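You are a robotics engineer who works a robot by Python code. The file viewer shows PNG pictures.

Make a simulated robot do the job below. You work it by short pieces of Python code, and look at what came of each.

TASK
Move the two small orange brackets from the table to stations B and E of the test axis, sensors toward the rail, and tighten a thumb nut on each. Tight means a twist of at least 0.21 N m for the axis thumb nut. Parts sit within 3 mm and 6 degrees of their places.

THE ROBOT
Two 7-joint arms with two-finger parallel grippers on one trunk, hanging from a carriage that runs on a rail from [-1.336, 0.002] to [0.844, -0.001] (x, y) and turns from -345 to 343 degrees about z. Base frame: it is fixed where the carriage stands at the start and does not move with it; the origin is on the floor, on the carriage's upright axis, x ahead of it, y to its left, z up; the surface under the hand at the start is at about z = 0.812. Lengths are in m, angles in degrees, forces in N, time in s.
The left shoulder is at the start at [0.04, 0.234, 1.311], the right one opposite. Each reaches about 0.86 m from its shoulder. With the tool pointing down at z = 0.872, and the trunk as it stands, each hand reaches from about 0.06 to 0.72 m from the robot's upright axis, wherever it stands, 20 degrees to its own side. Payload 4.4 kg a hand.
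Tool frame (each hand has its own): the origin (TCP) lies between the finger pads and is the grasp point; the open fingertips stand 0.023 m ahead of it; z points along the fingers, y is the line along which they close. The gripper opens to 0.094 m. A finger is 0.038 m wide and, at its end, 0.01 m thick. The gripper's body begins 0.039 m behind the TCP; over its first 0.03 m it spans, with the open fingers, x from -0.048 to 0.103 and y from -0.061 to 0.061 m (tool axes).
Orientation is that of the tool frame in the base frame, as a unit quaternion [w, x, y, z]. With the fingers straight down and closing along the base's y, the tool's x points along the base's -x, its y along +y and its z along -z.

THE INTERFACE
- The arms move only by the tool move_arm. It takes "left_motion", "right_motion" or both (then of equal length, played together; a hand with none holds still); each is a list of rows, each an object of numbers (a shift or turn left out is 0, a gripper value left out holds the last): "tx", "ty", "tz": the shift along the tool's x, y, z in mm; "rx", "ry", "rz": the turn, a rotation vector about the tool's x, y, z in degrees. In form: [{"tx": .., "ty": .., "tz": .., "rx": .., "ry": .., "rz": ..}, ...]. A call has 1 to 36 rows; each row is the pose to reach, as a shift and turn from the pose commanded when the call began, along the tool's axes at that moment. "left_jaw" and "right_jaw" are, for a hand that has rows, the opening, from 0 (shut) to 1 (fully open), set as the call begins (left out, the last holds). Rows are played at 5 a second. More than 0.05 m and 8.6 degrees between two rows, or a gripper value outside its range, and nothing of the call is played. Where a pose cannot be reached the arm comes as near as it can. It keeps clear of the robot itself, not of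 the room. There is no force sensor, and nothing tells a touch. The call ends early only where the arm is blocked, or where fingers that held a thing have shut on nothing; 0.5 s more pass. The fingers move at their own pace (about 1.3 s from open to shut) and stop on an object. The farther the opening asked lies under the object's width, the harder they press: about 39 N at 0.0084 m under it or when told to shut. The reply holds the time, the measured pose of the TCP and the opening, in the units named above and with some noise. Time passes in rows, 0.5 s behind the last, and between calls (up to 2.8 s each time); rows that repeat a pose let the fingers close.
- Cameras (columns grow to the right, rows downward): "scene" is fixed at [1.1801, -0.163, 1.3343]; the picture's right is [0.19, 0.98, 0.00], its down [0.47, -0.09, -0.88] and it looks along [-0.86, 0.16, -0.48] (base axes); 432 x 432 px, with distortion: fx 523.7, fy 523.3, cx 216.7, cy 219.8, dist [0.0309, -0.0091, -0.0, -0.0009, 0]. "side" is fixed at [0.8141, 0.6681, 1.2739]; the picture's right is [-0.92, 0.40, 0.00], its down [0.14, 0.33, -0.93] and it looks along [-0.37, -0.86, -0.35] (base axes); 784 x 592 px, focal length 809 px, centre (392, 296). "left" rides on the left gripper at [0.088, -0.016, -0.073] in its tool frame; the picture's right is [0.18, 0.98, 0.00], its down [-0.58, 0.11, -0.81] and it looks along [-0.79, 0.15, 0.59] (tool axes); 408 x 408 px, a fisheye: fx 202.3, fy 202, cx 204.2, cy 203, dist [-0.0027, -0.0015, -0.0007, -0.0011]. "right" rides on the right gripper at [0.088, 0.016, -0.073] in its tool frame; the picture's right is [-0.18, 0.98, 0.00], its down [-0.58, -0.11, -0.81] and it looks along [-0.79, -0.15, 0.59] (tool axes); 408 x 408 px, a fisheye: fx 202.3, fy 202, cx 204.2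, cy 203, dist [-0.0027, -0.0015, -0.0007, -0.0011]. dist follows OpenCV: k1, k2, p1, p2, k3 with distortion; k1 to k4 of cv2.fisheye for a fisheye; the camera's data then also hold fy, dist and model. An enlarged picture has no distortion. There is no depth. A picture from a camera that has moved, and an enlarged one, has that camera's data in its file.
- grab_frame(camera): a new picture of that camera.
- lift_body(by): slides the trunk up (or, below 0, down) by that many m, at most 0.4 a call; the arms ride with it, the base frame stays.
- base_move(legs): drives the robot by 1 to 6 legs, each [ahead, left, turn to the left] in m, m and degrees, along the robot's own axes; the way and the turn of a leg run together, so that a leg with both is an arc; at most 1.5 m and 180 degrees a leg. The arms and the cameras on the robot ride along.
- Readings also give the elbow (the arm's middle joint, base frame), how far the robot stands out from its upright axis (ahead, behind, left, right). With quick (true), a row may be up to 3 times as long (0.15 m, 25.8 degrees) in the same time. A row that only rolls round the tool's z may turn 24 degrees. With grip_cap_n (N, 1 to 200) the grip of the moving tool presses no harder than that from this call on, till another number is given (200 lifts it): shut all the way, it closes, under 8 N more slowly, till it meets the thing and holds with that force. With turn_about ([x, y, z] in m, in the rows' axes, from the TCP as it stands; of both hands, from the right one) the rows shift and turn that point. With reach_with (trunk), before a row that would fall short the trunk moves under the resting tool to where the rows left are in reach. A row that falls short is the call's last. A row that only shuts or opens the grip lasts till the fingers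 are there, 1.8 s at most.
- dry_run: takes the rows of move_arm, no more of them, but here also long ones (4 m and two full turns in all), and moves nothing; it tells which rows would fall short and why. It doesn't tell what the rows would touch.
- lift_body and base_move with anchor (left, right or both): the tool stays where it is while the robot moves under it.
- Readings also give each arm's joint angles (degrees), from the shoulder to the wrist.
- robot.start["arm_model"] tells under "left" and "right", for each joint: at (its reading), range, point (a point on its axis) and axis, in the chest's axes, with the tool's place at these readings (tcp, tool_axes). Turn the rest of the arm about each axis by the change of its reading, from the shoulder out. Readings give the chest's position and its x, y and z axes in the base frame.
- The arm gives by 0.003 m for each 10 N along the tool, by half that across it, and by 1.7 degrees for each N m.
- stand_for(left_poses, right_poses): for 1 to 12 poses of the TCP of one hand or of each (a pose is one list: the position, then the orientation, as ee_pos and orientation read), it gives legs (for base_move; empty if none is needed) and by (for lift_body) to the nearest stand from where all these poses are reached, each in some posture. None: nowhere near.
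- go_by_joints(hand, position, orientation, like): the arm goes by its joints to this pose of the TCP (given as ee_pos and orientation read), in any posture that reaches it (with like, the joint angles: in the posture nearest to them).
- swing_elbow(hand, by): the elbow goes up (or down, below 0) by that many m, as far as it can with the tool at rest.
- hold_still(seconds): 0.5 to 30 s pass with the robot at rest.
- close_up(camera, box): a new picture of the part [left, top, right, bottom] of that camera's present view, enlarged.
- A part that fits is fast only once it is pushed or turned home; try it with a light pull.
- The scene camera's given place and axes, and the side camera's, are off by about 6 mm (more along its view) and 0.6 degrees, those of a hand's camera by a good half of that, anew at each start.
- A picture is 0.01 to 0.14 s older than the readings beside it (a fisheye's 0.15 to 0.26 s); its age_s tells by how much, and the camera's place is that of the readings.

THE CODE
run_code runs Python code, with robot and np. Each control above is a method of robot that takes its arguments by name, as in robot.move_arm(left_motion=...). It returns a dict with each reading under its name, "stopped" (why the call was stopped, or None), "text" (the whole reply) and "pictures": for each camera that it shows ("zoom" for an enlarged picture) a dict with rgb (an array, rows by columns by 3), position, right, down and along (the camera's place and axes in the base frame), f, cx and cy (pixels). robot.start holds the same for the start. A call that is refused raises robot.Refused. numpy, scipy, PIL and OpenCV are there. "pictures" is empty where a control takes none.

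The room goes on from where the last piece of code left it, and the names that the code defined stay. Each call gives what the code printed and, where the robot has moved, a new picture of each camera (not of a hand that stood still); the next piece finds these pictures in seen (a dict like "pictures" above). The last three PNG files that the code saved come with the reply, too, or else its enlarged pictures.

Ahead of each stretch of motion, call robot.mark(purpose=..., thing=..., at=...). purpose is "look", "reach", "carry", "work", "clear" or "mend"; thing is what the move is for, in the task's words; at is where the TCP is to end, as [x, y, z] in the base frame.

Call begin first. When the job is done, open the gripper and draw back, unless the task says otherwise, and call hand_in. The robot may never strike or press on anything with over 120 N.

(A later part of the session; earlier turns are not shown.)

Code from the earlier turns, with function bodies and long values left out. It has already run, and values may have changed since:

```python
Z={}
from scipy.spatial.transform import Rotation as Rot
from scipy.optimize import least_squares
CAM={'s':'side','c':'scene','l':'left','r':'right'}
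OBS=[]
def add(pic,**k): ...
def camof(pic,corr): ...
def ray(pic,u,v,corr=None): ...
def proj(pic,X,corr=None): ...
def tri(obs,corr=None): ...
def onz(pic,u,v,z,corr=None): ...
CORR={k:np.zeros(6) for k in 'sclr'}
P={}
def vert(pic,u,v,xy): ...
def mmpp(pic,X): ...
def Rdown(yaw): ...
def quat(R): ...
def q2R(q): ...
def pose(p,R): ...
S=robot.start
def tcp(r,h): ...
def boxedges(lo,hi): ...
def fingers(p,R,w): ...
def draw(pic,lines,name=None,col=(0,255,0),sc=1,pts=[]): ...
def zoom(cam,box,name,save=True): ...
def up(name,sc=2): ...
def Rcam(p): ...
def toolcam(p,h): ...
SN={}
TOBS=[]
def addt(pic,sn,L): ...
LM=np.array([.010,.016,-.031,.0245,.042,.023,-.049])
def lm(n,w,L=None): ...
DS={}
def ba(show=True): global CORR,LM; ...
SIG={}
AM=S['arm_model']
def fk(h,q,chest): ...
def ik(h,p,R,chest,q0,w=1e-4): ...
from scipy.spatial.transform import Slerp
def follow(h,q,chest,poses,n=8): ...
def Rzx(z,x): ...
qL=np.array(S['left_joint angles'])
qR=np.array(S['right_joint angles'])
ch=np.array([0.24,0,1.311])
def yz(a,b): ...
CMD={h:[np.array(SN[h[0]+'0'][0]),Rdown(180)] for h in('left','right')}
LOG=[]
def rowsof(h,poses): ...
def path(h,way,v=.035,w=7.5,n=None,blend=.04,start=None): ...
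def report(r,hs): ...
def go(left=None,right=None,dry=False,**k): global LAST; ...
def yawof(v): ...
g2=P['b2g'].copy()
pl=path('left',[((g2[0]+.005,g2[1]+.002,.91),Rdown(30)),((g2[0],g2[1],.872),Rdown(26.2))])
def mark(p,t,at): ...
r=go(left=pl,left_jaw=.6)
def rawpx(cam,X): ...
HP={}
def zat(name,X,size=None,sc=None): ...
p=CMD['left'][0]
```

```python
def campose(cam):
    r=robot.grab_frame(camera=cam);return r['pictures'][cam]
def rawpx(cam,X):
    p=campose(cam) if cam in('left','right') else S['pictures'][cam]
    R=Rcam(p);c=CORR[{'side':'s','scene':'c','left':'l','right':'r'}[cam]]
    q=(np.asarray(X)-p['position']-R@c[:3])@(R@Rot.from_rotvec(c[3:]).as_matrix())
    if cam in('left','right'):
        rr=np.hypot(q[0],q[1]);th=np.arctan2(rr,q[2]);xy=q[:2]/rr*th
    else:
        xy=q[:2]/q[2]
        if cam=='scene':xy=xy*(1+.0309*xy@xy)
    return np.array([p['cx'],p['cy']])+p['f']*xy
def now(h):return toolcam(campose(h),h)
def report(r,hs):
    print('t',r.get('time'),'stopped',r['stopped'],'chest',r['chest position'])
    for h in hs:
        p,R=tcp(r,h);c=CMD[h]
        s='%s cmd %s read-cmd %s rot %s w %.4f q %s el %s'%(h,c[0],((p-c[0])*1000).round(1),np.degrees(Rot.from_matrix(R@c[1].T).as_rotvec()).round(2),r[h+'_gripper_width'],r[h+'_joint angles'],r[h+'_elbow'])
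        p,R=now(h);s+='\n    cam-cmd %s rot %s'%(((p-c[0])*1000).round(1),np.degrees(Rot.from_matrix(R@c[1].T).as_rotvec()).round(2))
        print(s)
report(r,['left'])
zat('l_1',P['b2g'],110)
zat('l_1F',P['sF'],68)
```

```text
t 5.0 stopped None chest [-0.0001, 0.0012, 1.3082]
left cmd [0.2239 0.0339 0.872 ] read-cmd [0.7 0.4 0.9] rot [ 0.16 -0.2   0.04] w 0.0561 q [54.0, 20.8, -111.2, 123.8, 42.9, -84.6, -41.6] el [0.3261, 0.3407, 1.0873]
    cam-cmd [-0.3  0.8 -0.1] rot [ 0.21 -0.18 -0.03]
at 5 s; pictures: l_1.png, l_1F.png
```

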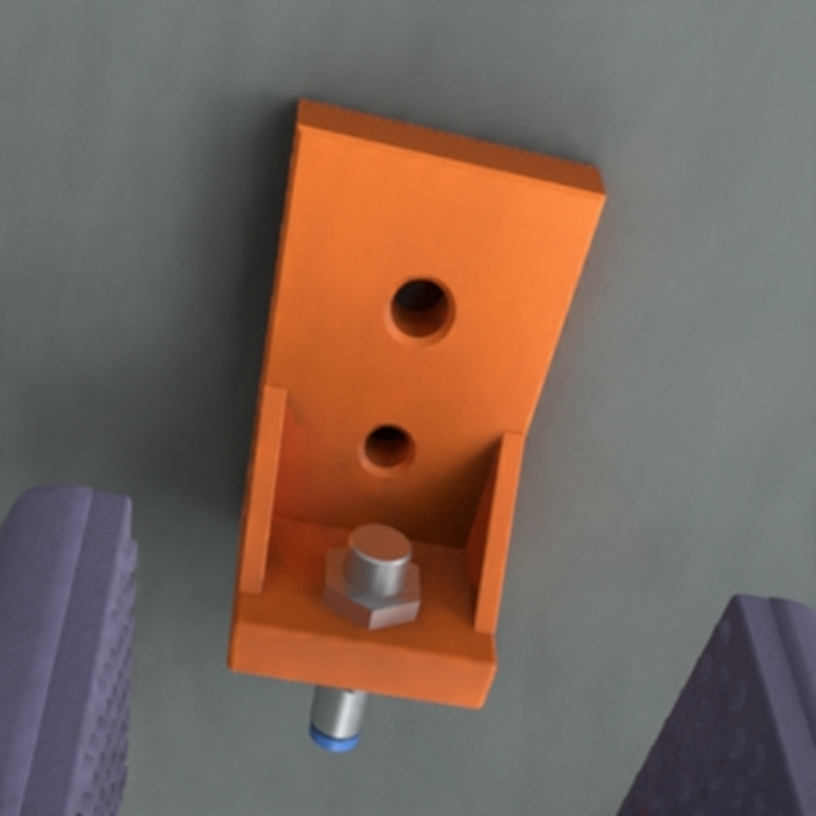

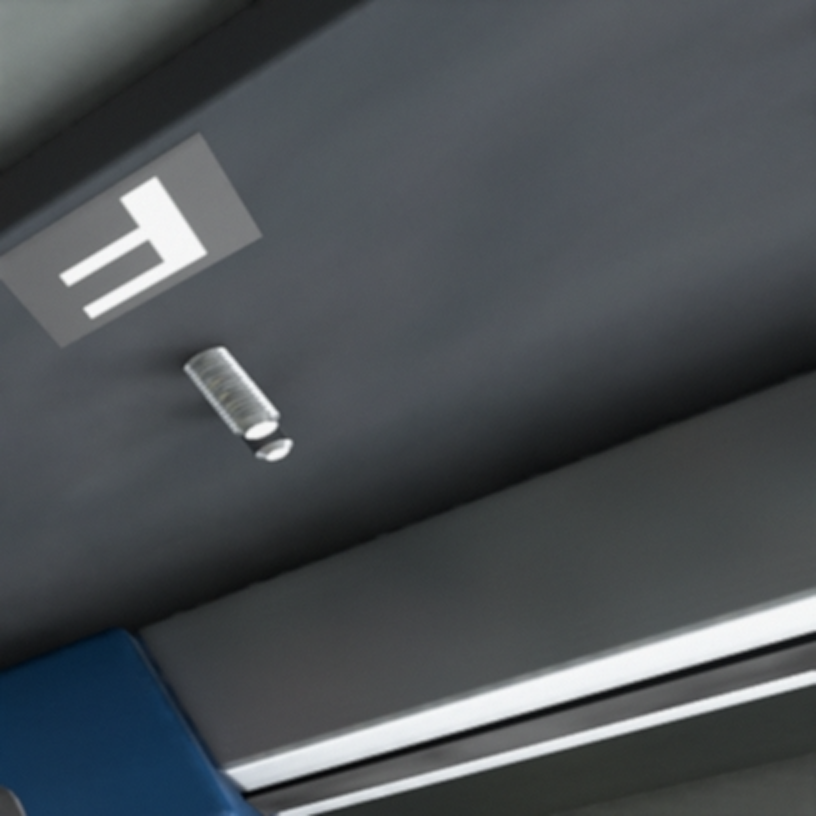

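```python
PSN={}
def snap(name,h,pics):
    p,R=now(h);SN[name]=(p,R,LAST[h+'_gripper_width'])
    for k in pics:PSN[k]=name
for h in('left','right'):
    a=toolcam(S['pictures'][h],h);SN[h[0]+'0']=(a[0],a[1],.0941)
for k in('l_b1','l_AB','l_pl'):PSN[k]='l0'
for k in('r_b1','r_AB','r_CD'):PSN[k]='r0'
snap('l1','left',['l_1','l_1F'])
add('l_1',b2h=(419.5,312),b2g=(386.5,451.5),b2R=(298,125),b2L=(606,196),b2Rb=(300,98),b2Lb=(598,166))
add('l_1F',sF=(261,430),pF=(278,452.5))
addt('s_1','l1',[(('b',1,2),(233.5,102)),(('b',1,-1),(455,163)),(('b',1,-2),(523,182.5))])
addt('c_1','l1',[(('b',1,2),(350.5,263)),(('b',1,1),(429,238.5)),(('b',1,-1),(614,180.5)),(('b',1,-2),(688,157)),(('f',1,1),(280,318)),(('f',-1,1),(215,282))])
SIG['l_1']=2;SIG['l_1F']=2
def ba(show=()):
    global CORR,LM
    names=sorted(set(o[1] for o in OBS));sn=sorted(SN)
    for n in names:
        if n not in P:P[n]=tri([(o[0],o[2],o[3]) for o in OBS if o[1]==n])[0]
    x0=np.concatenate([CORR[k] for k in 'sclr']+[LM]+[P[n] for n in names]+[np.zeros(3) for s in sn])
    RC={k:Rcam(Z[k]) for k in set([o[0] for o in OBS]+[o[0] for o in TOBS])}
    def un(x):
        j=31+3*len(names)
        return {k:x[6*i:6*i+6] for i,k in enumerate('sclr')},x[24:31],{n:x[31+3*i:34+3*i] for i,n in enumerate(names)},{s:x[j+3*i:j+3*i+3] for i,s in enumerate(sn)}
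    def res(x,lab=None):
        c,L,Q,D=un(x);r=[];dR={k:Rot.from_rotvec(c[k][3:]).as_matrix() for k in c}
        def pr(pic,X):
            p=Z[pic];q=((X-p['position'])@RC[pic]-c[pic[0]][:3])@dR[pic[0]];return np.array([p['cx'],p['cy']])+p['f']*q[:2]/q[2]
        for pic,n,u,v in OBS:
            e=pr(pic,Q[n]-(D[PSN[pic]] if pic in PSN else 0))-[u,v];r+=list(e/SIG.get(pic,0.8))
            if lab is not None:lab.append((pic,n,e))
        for pic,s,n,u,v in TOBS:
            if s: p,R,w=SN[s];p=p+D[s]
            else: p,R=toolcam(Z[pic],CAM[pic[0]]);w=.094
            e=pr(pic,p+R@lm(n,w,L))-[u,v];r+=list(e/max(1.2,SIG.get(pic,0)))
            if lab is not None:lab.append((pic,n,e))
        for k in 'sclr':
            s=1 if k in 'sc' else .6
            r+=list(c[k][:3]/(np.array([.0035,.0035,.006])*s))+list(c[k][3:]/(np.radians(.35)*s))
        for a in 'sp':
            zs=np.array([Q[a+k][2] for k in 'ABCDEF']);r+=list((zs-zs.mean())/.0001)
        zs=np.array([Q[k][2] for k in ['b1h','b1g','b2h','b2g']]);r+=list((zs-zs.mean())/.0001)
        r.append((zs.mean()-.808)/.0003)
        for s in sn:r+=list(D[s]/.0005)
        return np.array(r)
    s=least_squares(res,x0,x_scale=.001)
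    CORR,LM,Q,D=un(s.x);P.update(Q);DS.update(D)
    lab=[];res(s.x,lab)
    print('cost',s.cost,len(s.fun));print(CORR);print('LM',LM);print({k:(v*1000).round(1) for k,v in D.items()})
    for l in lab:
        if np.abs(l[2]).max()>2.5:print('  big',l)
    sd=np.sqrt(np.diag(np.linalg.inv(s.jac.T@s.jac)));sq=un(sd)[2]
    for n in show:print(n,P[n],sq[n]*1000)
KEY=('sB','pB','sE','pE','n1','n2','b1h','b1g','b2h','b2g')
ba(KEY+('b2L','b2R','b2Lb','b2Rb'))
print('b2 yaw',yawof(P['b2h']-P['b2g']),yawof(P['b2R']-P['b2L'])-90,yawof((P['b2R']+P['b2L'])/2-P['b2g']))
p,R,w=SN['l1']
for pic in('s_1','c_1'):draw(pic,fingers(p+DS['l1'],R,w))
```

```text
cost 156.26249991471326 268
{'s': array([-0.0025, -0.0008,  0.0033, -0.0074, -0.0043, -0.0073]), 'c': array([ 0.0041,  0.0007,  0.0001,  0.0053, -0.0009, -0.0011]), 'l': array([-0.0052,  0.0016,  0.001 , -0.0023,  0.0094,  0.0002]), 'r': array([ 0.0005, -0.0007,  0.0036, -0.0049,  0.0062,  0.0121])}
LM [ 0.0101  0.0145 -0.0337  0.0271  0.0395  0.0217 -0.0495]
{'l0': array([-0.4,  0.1,  1. ]), 'l1': array([0.7, 0.9, 0.3]), 'r0': array([-0.4, -1.1, -1.3])}
  big ('s_F', 'sF', array([2.6843, 0.0003]))
  big ('l_1', 'b2h', array([-1.3236,  3.5868]))
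  big ('l_1', 'b2g', array([-0.5722,  5.8667]))
  big ('l_1', 'b2R', array([-4.8612,  1.6755]))
  big ('l_1', 'b2Rb', array([-6.4196,  1.4007]))
  big ('l_1F', 'sF', array([9.9045, 2.4111]))
  big ('l_1F', 'pF', array([9.2043, 2.2021]))
  big ('s_fr', ('b', -1, 1), array([-1.6761, -3.6823]))
  big ('l_body', ('b', 1, 1), array([-0.6488, -2.8898]))
  big ('l_body', ('b', 1, 2), array([-1.8585, -2.6479]))
  big ('s_1', ('b', 1, 2), array([-0.6195, -2.7618]))
  big ('c_1', ('f', 1, 1), array([ 0.0018, -3.3769]))
  big ('c_1', ('f', -1, 1), array([ 0.8781, -2.972 ]))
sB [ 0.6155 -0.1136  0.8279] [0.4225 0.4229 0.339 ]
pB [ 0.6155 -0.1317  0.8228] [0.43   0.431  0.3424]
sE [ 0.3754 -0.1136  0.8279] [0.4142 0.4116 0.3416]
pE [ 0.3753 -0.1318  0.8228] [0.4239 0.4211 0.3449]
n1 [0.7018 0.0098 0.8346] [0.4644 0.4602 0.3571]
n2 [0.575  0.0673 0.8349] [0.3806 0.3867 0.3416]
b1h [0.6821 0.0514 0.808 ] [0.4512 0.4471 0.3039]
b1g [0.7001 0.0504 0.808 ] [0.4684 0.4864 0.305 ]
b2h [0.2413 0.0449 0.808 ] [0.4616 0.4282 0.3044]
b2g [0.2251 0.0369 0.808 ] [0.4813 0.4409 0.3046]
b2L [0.2629 0.0367 0.8075] [0.4458 0.424  0.3667]
b2R [0.2483 0.0671 0.808 ] [0.4557 0.424  0.3658]
b2Lb [0.2629 0.0368 0.8004] [0.4456 0.4241 0.368 ]
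b2Rb [0.2482 0.0672 0.8007] [0.4554 0.4242 0.3671]
b2 yaw 26.244687881887764 25.550816865593518 26.077465662281522
at 5 s; pictures: o_s_1.png, o_c_1.png
```

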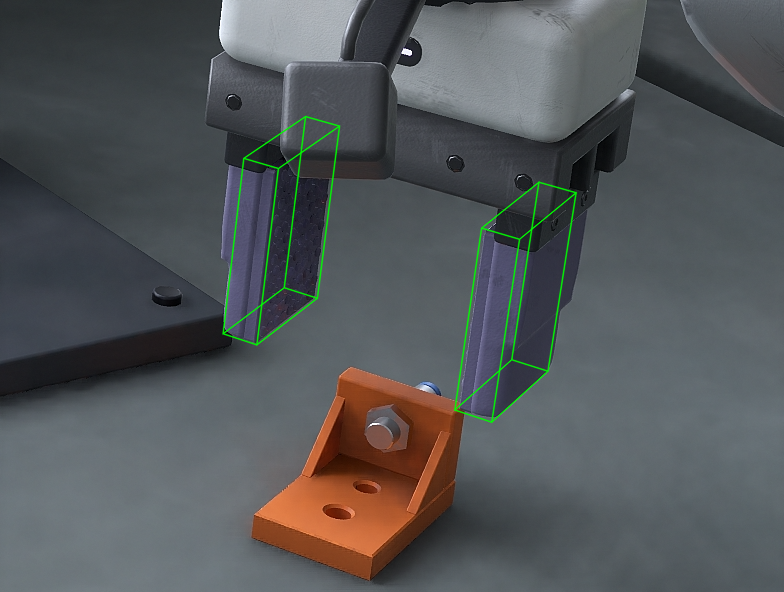

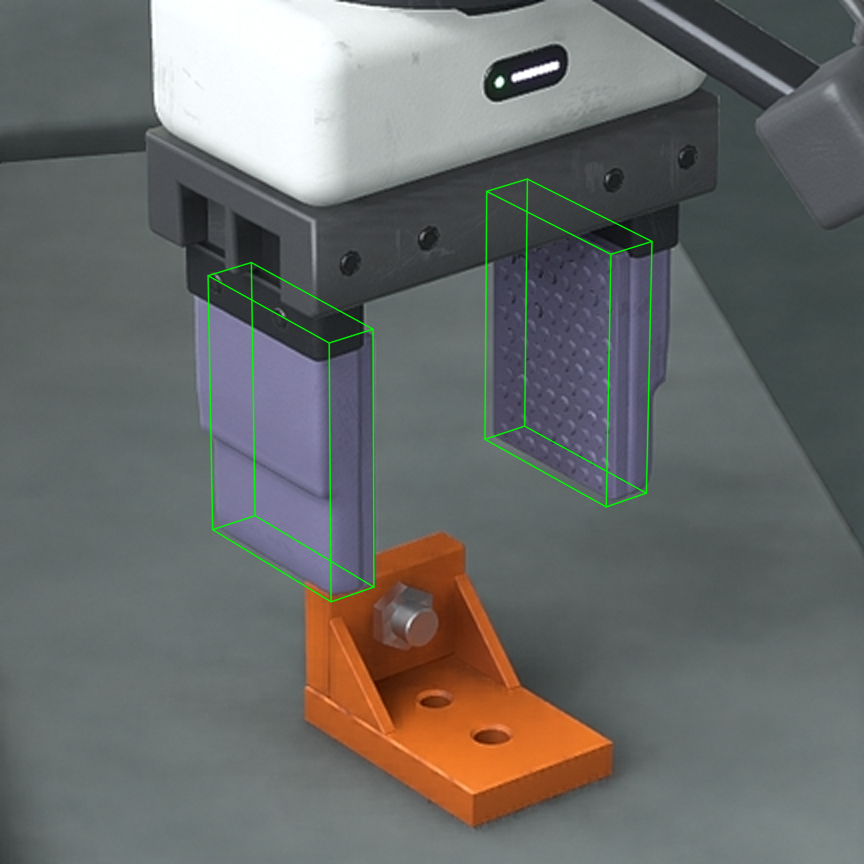

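```python
print(Z['l_1']['age_s'],Z['l_1F']['age_s'],Z['s_1']['age_s'],Z['c_1']['age_s'])
PSN['l_1']='h1';PSN['l_1F']='h1'
SNS={'h1':.002}
def ba(show=()):
    global CORR,LM
    names=sorted(set(o[1] for o in OBS));sn=sorted(set(SN)|set(PSN.values()))
    for n in names:
        if n not in P:P[n]=tri([(o[0],o[2],o[3]) for o in OBS if o[1]==n])[0]
    x0=np.concatenate([CORR[k] for k in 'sclr']+[LM]+[P[n] for n in names]+[np.zeros(6) for s in sn])
    RC={k:Rcam(Z[k]) for k in set([o[0] for o in OBS]+[o[0] for o in TOBS])}
    def un(x):
        j=31+3*len(names)
        return {k:x[6*i:6*i+6] for i,k in enumerate('sclr')},x[24:31],{n:x[31+3*i:34+3*i] for i,n in enumerate(names)},{s:x[j+6*i:j+6*i+6] for i,s in enumerate(sn)}
    def res(x,lab=None):
        c,L,Q,D=un(x);r=[];dR={k:Rot.from_rotvec(c[k][3:]).as_matrix() for k in c};DR={k:Rot.from_rotvec(D[k][3:]).as_matrix() for k in D}
        def pr(pic,X):
            p=Z[pic];X=X-p['position']
            if pic in PSN:X=(X-D[PSN[pic]][:3])@DR[PSN[pic]]
            q=(X@RC[pic]-c[pic[0]][:3])@dR[pic[0]];return np.array([p['cx'],p['cy']])+p['f']*q[:2]/q[2]
        for pic,n,u,v in OBS:
            e=pr(pic,Q[n])-[u,v];r+=list(e/SIG.get(pic,0.8))
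            if lab is not None:lab.append((pic,n,e))
        for pic,s,n,u,v in TOBS:
            if s: p,R,w=SN[s];p=p+D[s][:3];R=DR[s]@R
            else: p,R=toolcam(Z[pic],CAM[pic[0]]);w=.094
            e=pr(pic,p+R@lm(n,w,L))-[u,v];r+=list(e/max(1.2,SIG.get(pic,0)))
            if lab is not None:lab.append((pic,n,e))
        for k in 'sclr':
            s=1 if k in 'sc' else .6
            r+=list(c[k][:3]/(np.array([.0035,.0035,.006])*s))+list(c[k][3:]/(np.radians(.35)*s))
        for a in 'sp':
            zs=np.array([Q[a+k][2] for k in 'ABCDEF']);r+=list((zs-zs.mean())/.0001)
        zs=np.array([Q[k][2] for k in ['b1h','b1g','b2h','b2g']]);r+=list((zs-zs.mean())/.0001)
        r.append((zs.mean()-.808)/.0003)
        for s in sn:r+=list(D[s][:3]/SNS.get(s,.0006))+list(D[s][3:]/np.radians(.1))
        return np.array(r)
    s=least_squares(res,x0,x_scale=.001)
    CORR,LM,Q,D=un(s.x);P.update(Q);DS.update({k:v[:3] for k,v in D.items()})
    lab=[];res(s.x,lab)
    print('cost',s.cost,len(s.fun));print(CORR);print('LM',LM);print({k:((v[:3]*1000).round(1),np.degrees(v[3:]).round(2)) for k,v in D.items()})
    for l in lab:
        if np.abs(l[2]).max()>2.5:print('  big',l)
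    sd=np.sqrt(np.diag(np.linalg.inv(s.jac.T@s.jac)));sq=un(sd)[2]
    for n in show:print(n,P[n],sq[n]*1000)
ba(KEY+('b2L','b2R','b2Lb','b2Rb'))
print('b2 yaw',yawof(P['b2h']-P['b2g']),yawof(P['b2R']-P['b2L'])-90,yawof((P['b2R']+P['b2L'])/2-P['b2g']))
```

```text
0.235 0.235 0.087 0.073
cost 38.549872586130704 283
{'s': array([-0.0023,  0.0026,  0.004 , -0.0018, -0.0044, -0.0049]), 'c': array([ 0.0051, -0.0006,  0.0009,  0.0043, -0.0038,  0.0048]), 'l': array([-0.0048,  0.0022,  0.0019,  0.0011,  0.0039, -0.0033]), 'r': array([ 0.0009,  0.0002,  0.0041, -0.0018,  0.0004,  0.0061])}
LM [ 0.01    0.0153 -0.0343  0.0264  0.0394  0.0217 -0.0499]
{'h1': (array([1.4, 0.1, 5. ]), array([0.  , 0.04, 0.23])), 'l0': (array([-0. ,  0.6, -0. ]), array([-0.05,  0.01, -0.13])), 'l1': (array([ 0.5,  0. , -0.3]), array([-0.01,  0.02,  0.  ])), 'r0': (array([-0.6, -0.8, -0.1]), array([ 0.12, -0.04, -0.04]))}
sB [ 0.6148 -0.1156  0.8292] [0.5099 0.5318 0.3724]
pB [ 0.6148 -0.1337  0.8242] [0.5197 0.5416 0.3824]
sE [ 0.3747 -0.1155  0.8292] [0.5112 0.5058 0.3745]
pE [ 0.3745 -0.1337  0.8242] [0.5238 0.5171 0.3845]
n1 [0.7011 0.0077 0.8351] [0.5473 0.5708 0.3596]
n2 [0.5744 0.0652 0.835 ] [0.4533 0.4991 0.3428]
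b1h [0.6814 0.0489 0.808 ] [0.5334 0.5705 0.304 ]
b1g [0.6994 0.0478 0.808 ] [0.5516 0.6072 0.3051]
b2h [0.24   0.0426 0.808 ] [0.5881 0.5446 0.3046]
b2g [0.2236 0.0345 0.808 ] [0.6104 0.5584 0.3047]
b2L [0.2619 0.0344 0.8076] [0.5681 0.5372 0.3671]
b2R [0.2472 0.065  0.8079] [0.5821 0.5394 0.3668]
b2Lb [0.262  0.0345 0.8005] [0.5684 0.5378 0.3686]
b2Rb [0.2471 0.0651 0.8007] [0.5822 0.5401 0.3682]
b2 yaw 26.305625768813087 25.66843282137546 26.191392710730508
at 5 s; pictures: none, as the robot has not moved
```

```python
def path(h,way,v=.035,w=7.5,n=None,blend=.04,start=None,settle=False):
    K=[tuple(start or CMD[h])]+[(np.array(p,float),R) for p,R in way]
    c=[0]
    for a,b in zip(K,K[1:]):c.append(c[-1]+max(np.linalg.norm(a[0]-b[0])/v,np.degrees(Rot.from_matrix(a[1].T@b[1]).magnitude())/w,1e-3))
    c=np.array(c);T=c[-1];sl=Slerp(c,Rot.from_matrix([k[1] for k in K]));PP=np.array([k[0] for k in K])
    n=n or int(np.ceil(T+1.6))+(2 if settle else 0)
    wt=np.ones(n)
    if settle and n>=6:wt[0]=.5;wt[-4:]=[.75,.4,.12,.01]
    elif settle:wt[-2:]=[.2,.02]
    elif n>=4:wt[0]=.55;wt[-1]=.3;wt[-2]=.7
    elif n>=2:wt[-1]=.5
    s=np.cumsum(wt)/wt.sum()*T;out=[]
    for t in s:
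        t=min(t,T);b=min(blend/v,t,T-t);ts=np.clip(t+np.linspace(-b,b,9),0,T)
        out.append((np.array([np.interp(ts,c,PP[:,i]).mean() for i in range(3)]),sl(ts).mean().as_matrix()))
    return out
def jaw(h,val,**k):return go(**{h:[tuple(CMD[h])],h+'_jaw':val},**k)
g=np.array([.2234,.0341,.827])
mark('reach','orange bracket for station E',g)
go(left=path('left',[(g,Rdown(26.1))],v=.02))
r=jaw('left',0)
assert .029<r['left_gripper_width']<.037
hE=np.array([.3746,-.1337,.864])
mark('carry','orange bracket to station E',(hE[0],hE[1],.839))
pl=path('left',[(g+[0,0,.06],Rdown(26.1)),(hE+[0,0,.025],Rdown(89.7)),(hE,Rdown(89.7))],v=.03,blend=.025,settle=True)
go(left=pl)
p=CMD['left'][0]
zat('s_2',p+[0,.018,-.028],100);zat('c_2',p+[0,0,-.015],72);zat('l_2',p+[0,.018,-.028],130)
```

```text
t 6.3 stopped None chest [-0.0, 0.0011, 1.3082]
left cmd [0.2234 0.0341 0.827 ] read-cmd [-1.   0.6  0.8] rot [ 0.14 -0.09  0.25] w 0.0561 q [50.7, 20.4, -113.4, 117.3, 39.2, -79.8, -43.6] el [0.3132, 0.337, 1.0719]
    cam-cmd [-1.1  1.4  0.7] rot [ 0.21 -0.08  0.28]
t 7.4 stopped None chest [-0.0, 0.0011, 1.3082]
left cmd [0.2234 0.0341 0.827 ] read-cmd [-0.9  0.7  0.8] rot [ 0.14 -0.09 -0.08] w 0.0336 q [50.8, 20.3, -113.4, 117.3, 39.3, -79.8, -43.9] el [0.3121, 0.3383, 1.07]
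    cam-cmd [-1.5  1.1  1.4] rot [ 0.13 -0.21 -0.03]
t 10.5 stopped None chest [-0.0001, 0.001, 1.3082]
left cmd [ 0.3746 -0.1337  0.864 ] read-cmd [2.3 0.2 1.2] rot [ 0.24  0.08 -0.02] w 0.0336 q [48.2, -2.6, -87.8, 81.1, 48.2, -87.6, -6.4] el [0.3198, 0.184, 1.0623]
    cam-cmd [ 1.5 -0.2  0.5] rot [0.17 0.02 0.03]
at 11 s; pictures: scene, left, side, s_2.png, c_2.png, l_2.png
```

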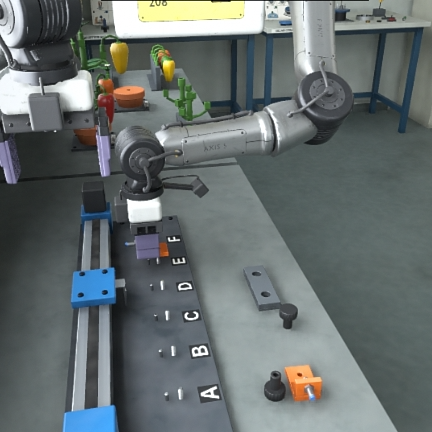

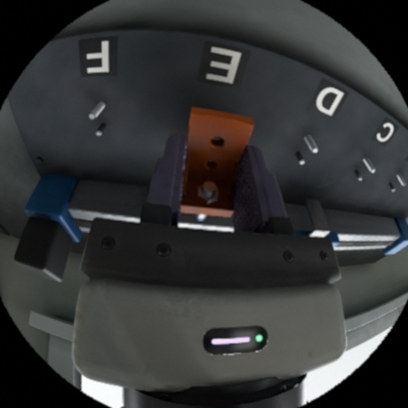

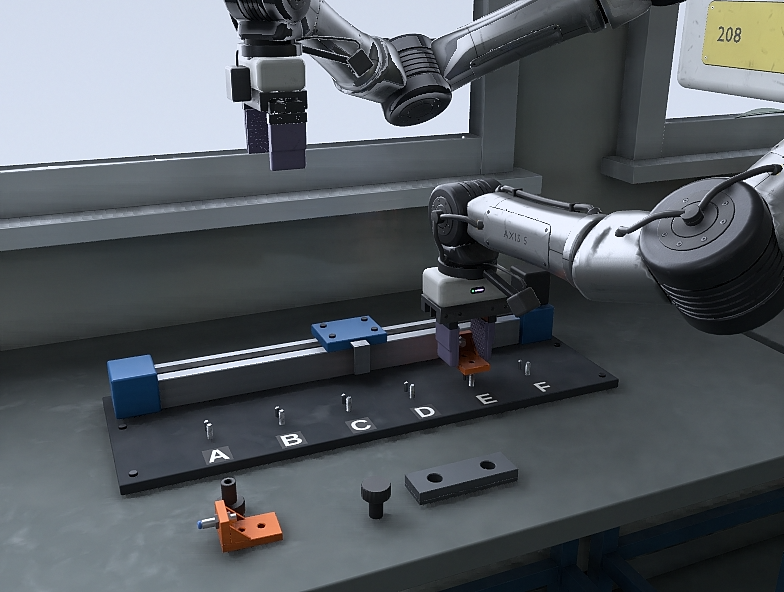

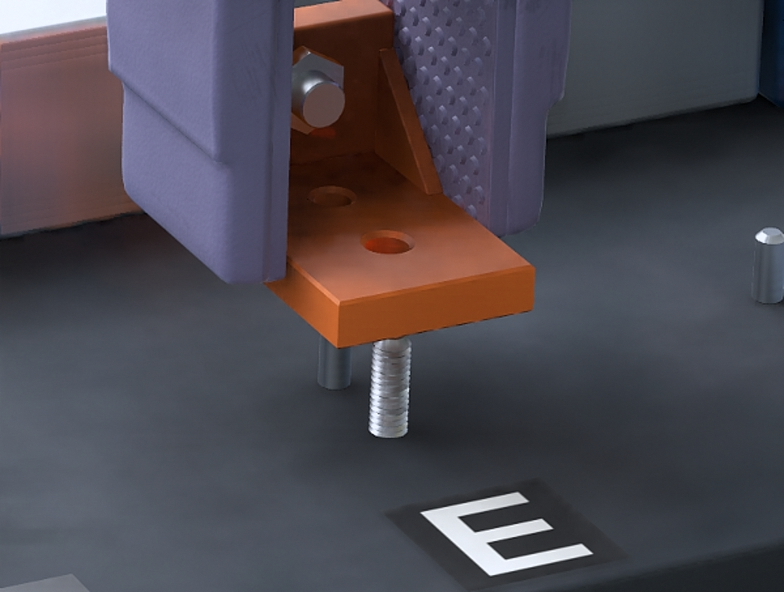

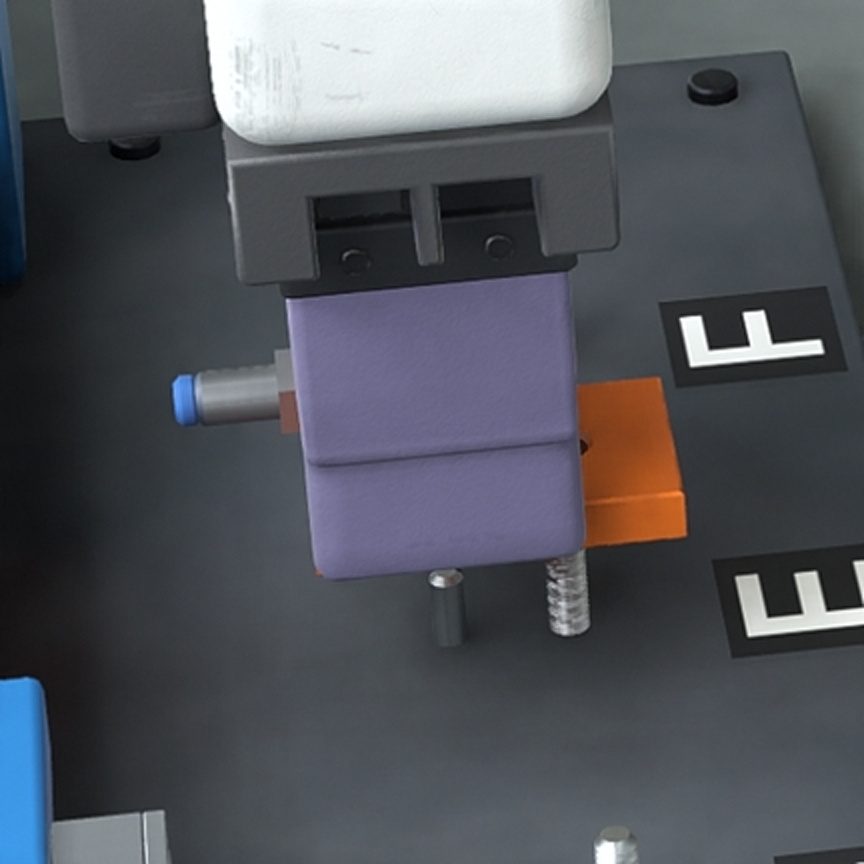

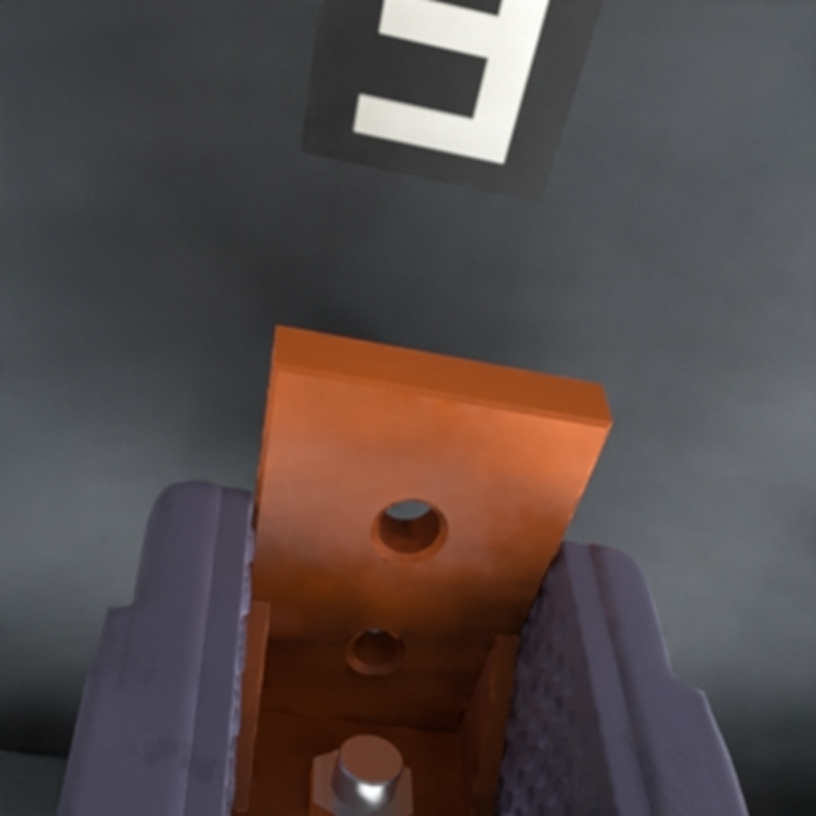

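```python
BM=dict(h=(0,0,.008),g=(-.018,0,.008),L=(.016,-.017,.0076),R=(.016,.017,.0076),Lb=(.016,-.017,.0004),Rb=(.016,.017,.0004))
def fitb(obs,p0,yaw):
    def f(x):
        R=Rot.from_rotvec(x[3:]).as_matrix()@Rot.from_euler('z',yaw,degrees=True).as_matrix()
        return np.concatenate([(proj(pic,x[:3]+R@np.array(BM[n]))-uv)/SIG.get(pic,1) for pic,n,uv in obs]+[x[3:]/.02])
    s=least_squares(f,np.r_[p0,0,0,0],x_scale=.001);print('res',s.fun.round(1));print('bracket',s.x[:3],np.degrees(s.x[3:]));return s.x
x=fitb([('s_2','h',(387.5,242)),('s_2','g',(331,196)),('s_2','L',(339,304)),('s_2','R',(535,267)),('s_2','Lb',(338,348)),('s_2','Rb',(533,309)),('c_2','L',(684,491)),('c_2','R',(660,377)),('c_2','Lb',(686,536))],[.375,-.115,.837],90)
print(P['sE'],P['pE'])
X=tri([('s_2',387.5,242),('l_2',409.5,530.5)]);print(X)
print(tri([('s_2',331,196),('l_2',376,652)]))
print('row yaw',yawof(P['sA']+P['pA']-P['sF']-P['pF']),[round(yawof(P['s'+k]-P['p'+k]),2) for k in 'ABCDEF'])
```

```text
res [-0.3 -0.3  1.   0.2  0.4  0.7 -0.2 -0.1 -0.4 -0.6 -0.5  0.2  0.2  1.2 -0.7 -0.2  0.5 -1.1  0.  -0.2  0.3]
bracket [ 0.3767 -0.1147  0.8379] [ 0.0457 -0.1744  0.3977]
[ 0.3747 -0.1155  0.8292] [ 0.3745 -0.1337  0.8242]
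(array([ 0.3762, -0.1155,  0.8454]), array([0.0227, 0.0227]))
(array([ 0.3763, -0.1338,  0.8453]), array([0.0394, 0.0394]))
row yaw 0.01318728286538225 [np.float64(89.72), np.float64(90.02), np.float64(89.86), np.float64(90.04), np.float64(89.36), np.float64(90.22)]
at 11 s; pictures: none, as the robot has not moved
```

```python
p=CMD['left'][0]+[-.0019,-.0005,-.008]
go(left=path('left',[(p,Rdown(89.4))],n=3,settle=True))
zat('s_3',p+[0,.018,-.022],100);zat('c_3',p+[0,0,-.015],72)
```

```text
t 11.2 stopped None chest [-0.0, 0.0011, 1.3082]
left cmd [ 0.3727 -0.1342  0.856 ] read-cmd [ 0.8 -0.4  0. ] rot [ 0.32 -0.    0.28] w 0.0336 q [47.5, -2.9, -88.4, 80.1, 47.5, -86.7, -6.6] el [0.3153, 0.1826, 1.0605]
    cam-cmd [ 0.8 -1.1  0.6] rot [0.18 0.08 0.41]
at 11 s; pictures: scene, left, side, s_3.png, c_3.png
```

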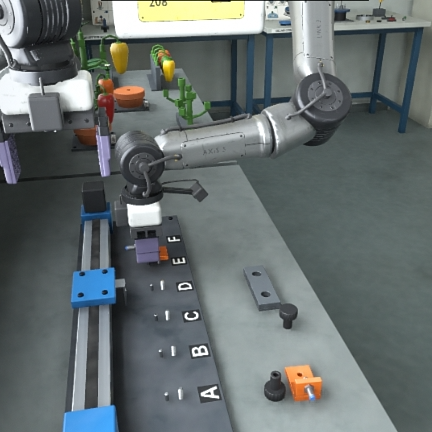

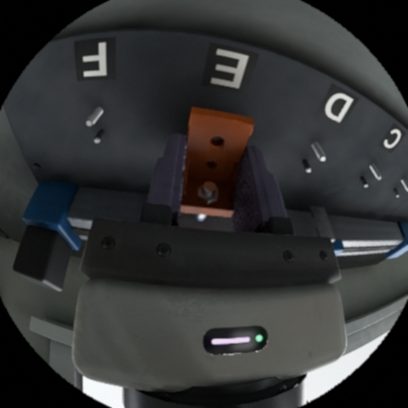

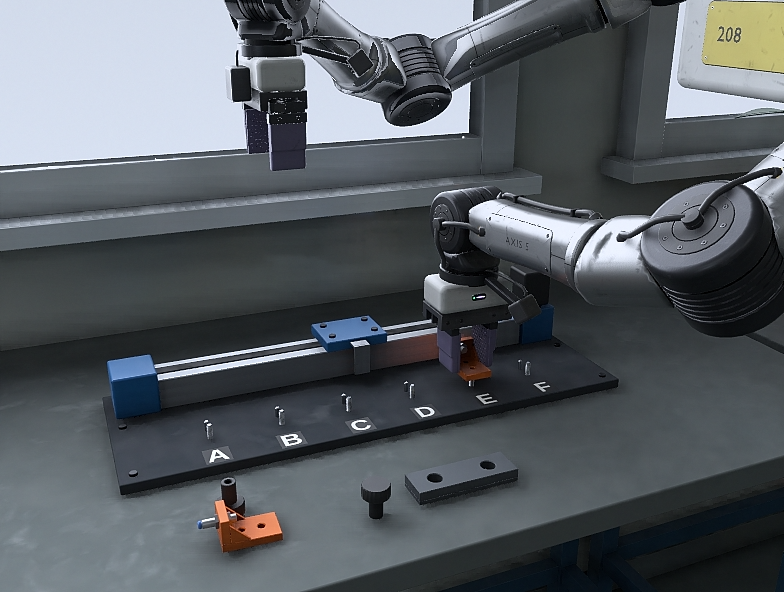

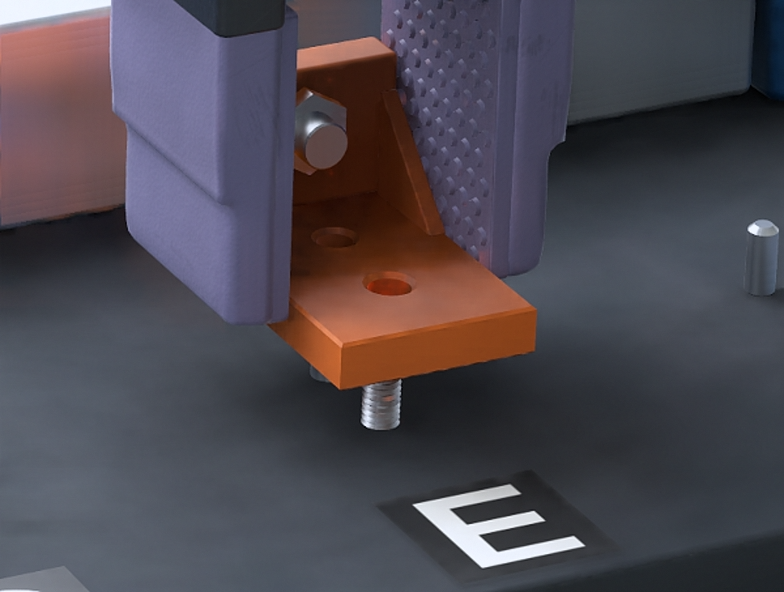

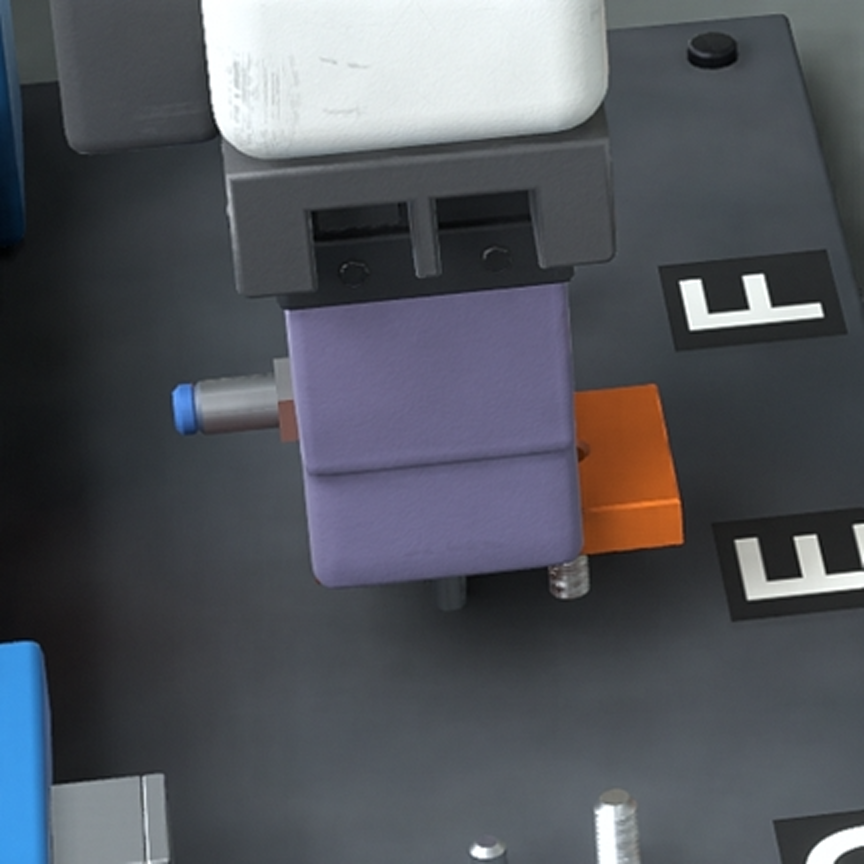

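```python
x=fitb([('s_3','h',(390,283)),('s_3','g',(333.5,237)),('s_3','L',(342,346)),('s_3','R',(537,309)),('s_3','Lb',(340,390)),('s_3','Rb',(535,351)),('c_3','L',(680,499)),('c_3','R',(656,384)),('c_3','Lb',(682,544))],[.375,-.115,.83],90)
d=P['sE'][:2]-x[:2];print(d)
assert np.abs(d).max()<.0015
p=CMD['left'][0]+[d[0],d[1],0]
zseat=p[2]-(x[2]-.8126);print(zseat)
go(left=path('left',[(p-[0,0,.002],Rdown(89.4)),((p[0],p[1],zseat-.0015),Rdown(89.4))],v=.004,blend=.001))
zat('s_4',P['sE'],100);zat('c_4',P['pE'],72)
```

```text
res [-0.3  0.1  1.2  0.1  0.2  0.6 -0.4 -0.2  0.3 -1.  -0.8 -0.3  0.2  1.5 -0.4  0.6  0.5 -1.   0.  -0.2  0.3]
bracket [ 0.3741 -0.1155  0.8286] [ 0.034  -0.2726  0.3491]
[0.0006 0.    ]
0.8399990364098
t 12.6 stopped None chest [-0.0, 0.0011, 1.3083]
left cmd [ 0.3733 -0.1342  0.8385] read-cmd [ 0.1 -0.3  0.6] rot [0.24 0.08 0.28] w 0.0336 q [46.5, -3.4, -88.9, 77.4, 46.7, -84.6, -7.7] el [0.3099, 0.1807, 1.0534]
    cam-cmd [1.2 0.6 1.1] rot [0.19 0.05 0.27]
at 13 s; pictures: scene, left, side, s_4.png, c_4.png
```

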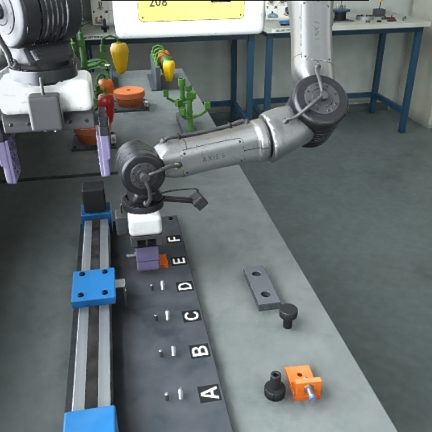

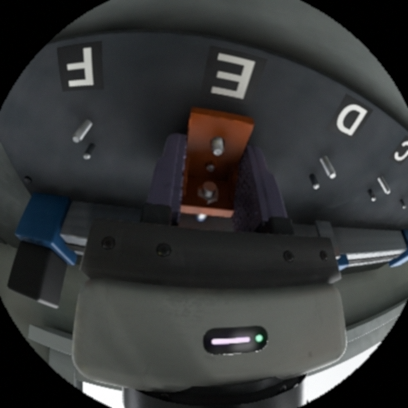

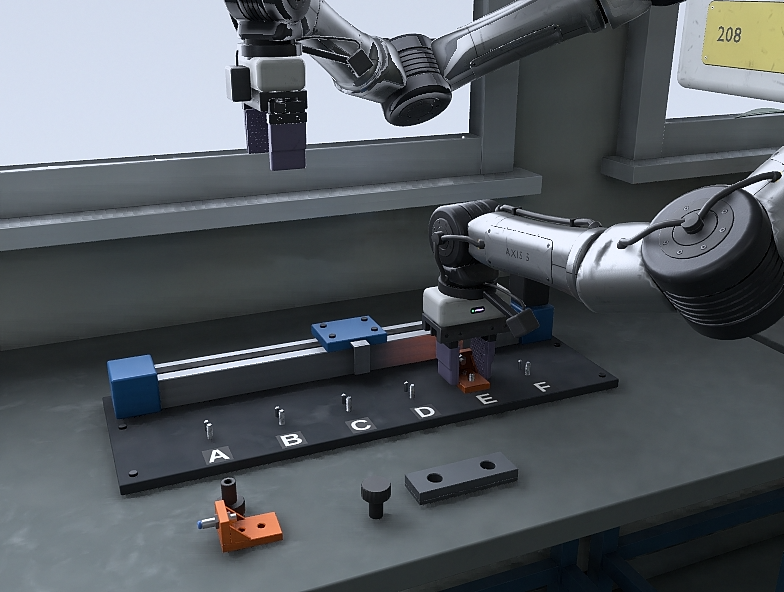

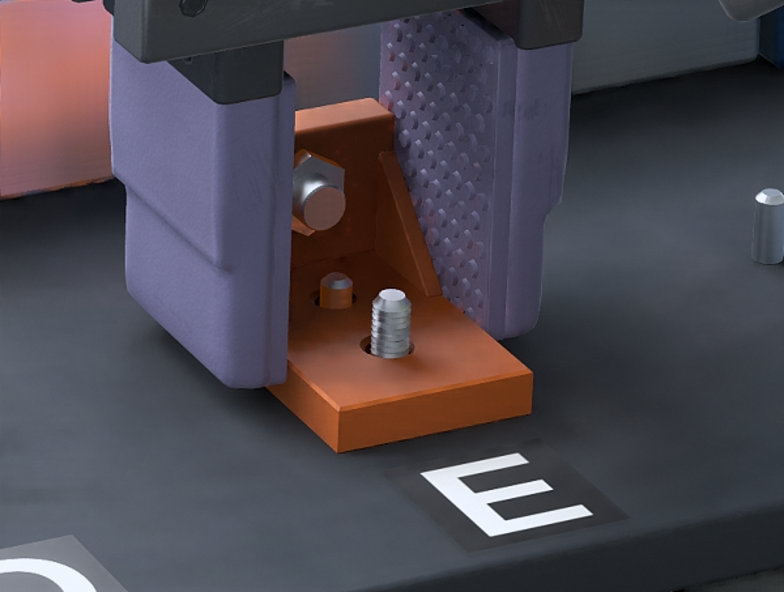

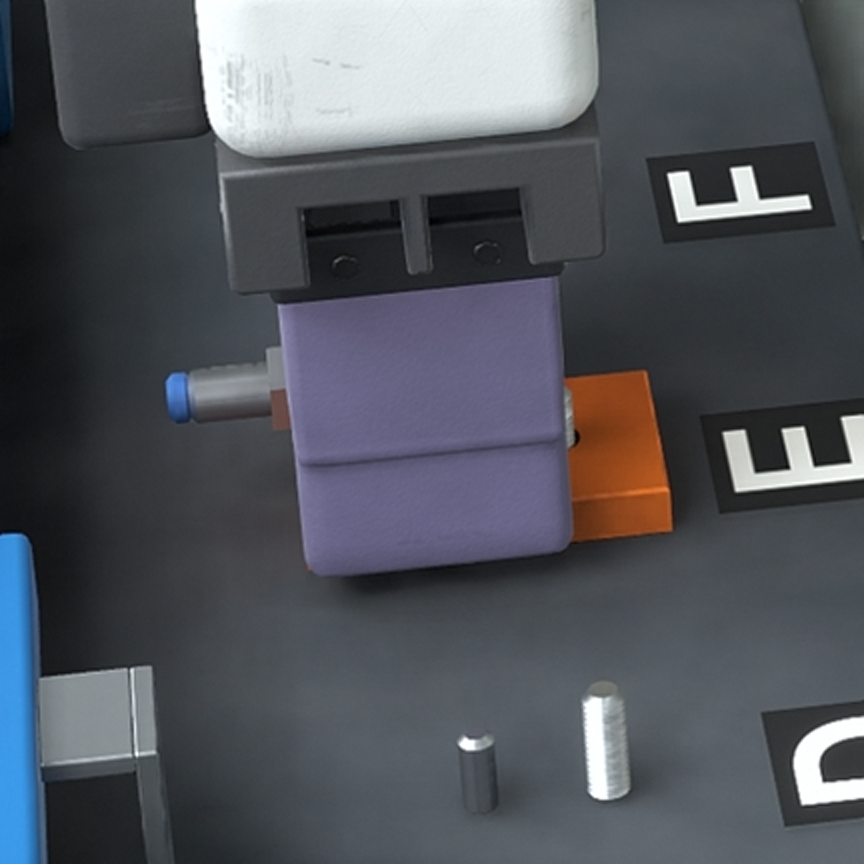

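```python
x=fitb([('s_4','L',(339,409)),('s_4','R',(533,373)),('s_4','Lb',(338,453)),('s_4','Rb',(531,414)),('c_4','L',(671,487)),('c_4','R',(647,370)),('c_4','Lb',(672,530))],[.375,-.115,.813],90)
assert x[2]<.8135
p=CMD['left'][0].copy()
mark('clear','orange bracket at station E',p+[0,0,.06])
jaw('left',.53)
n2=P['n2']
mark('reach','thumb nut for station E',(n2[0],n2[1],.847))
pl=path('left',[(p+[0,0,.065],Rdown(90)),((n2[0],n2[1],.895),Rdown(170)),((n2[0],n2[1],.864),Rdown(170))],v=.03,blend=.022,settle=True)
go(left=pl,dry=True)
go(left=pl)
zat('s_5',n2+[0,0,.025],180);zat('c_5',n2+[0,0,.03],100);zat('l_5',n2,130)
```

```text
res [ 0.5  0.7  0.5 -0.6 -0.5 -1.3  0.  -0.  -0.3  1.3  0.1  0.8  0.8 -0.3  0.2 -0.5 -0. ]
bracket [ 0.3749 -0.1159  0.8123] [ 0.222  -0.5472 -0.003 ]
t 13.4 stopped None chest [-0.0, 0.0011, 1.3082]
left cmd [ 0.3733 -0.1342  0.8385] read-cmd [-0.2 -0.8 -0.5] rot [ 0.24  0.08 -0.21] w 0.0497 q [46.5, -3.4, -89.1, 77.2, 46.8, -84.4, -8.3] el [0.3099, 0.1807, 1.0534]
    cam-cmd [ 0.7 -0.5  0.3] rot [ 0.26  0.1  -0.23]
every row is in reach
t 17.4 stopped None chest [0.0007, -0.0007, 1.3107]
left cmd [0.5744 0.0652 0.864 ] read-cmd [ 0.6  0.2 -0.8] rot [-0.1   0.12 -0.21] w 0.0497 q [49.3, 10.8, -64.2, 63.0, 47.8, -84.6, 34.7] el [0.3322, 0.2773, 1.0784]
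    cam-cmd [ 2.2 -0.8 -1. ] rot [-0.11  0.17 -0.17]
at 17 s; pictures: scene, left, side, s_5.png, c_5.png, l_5.png
```

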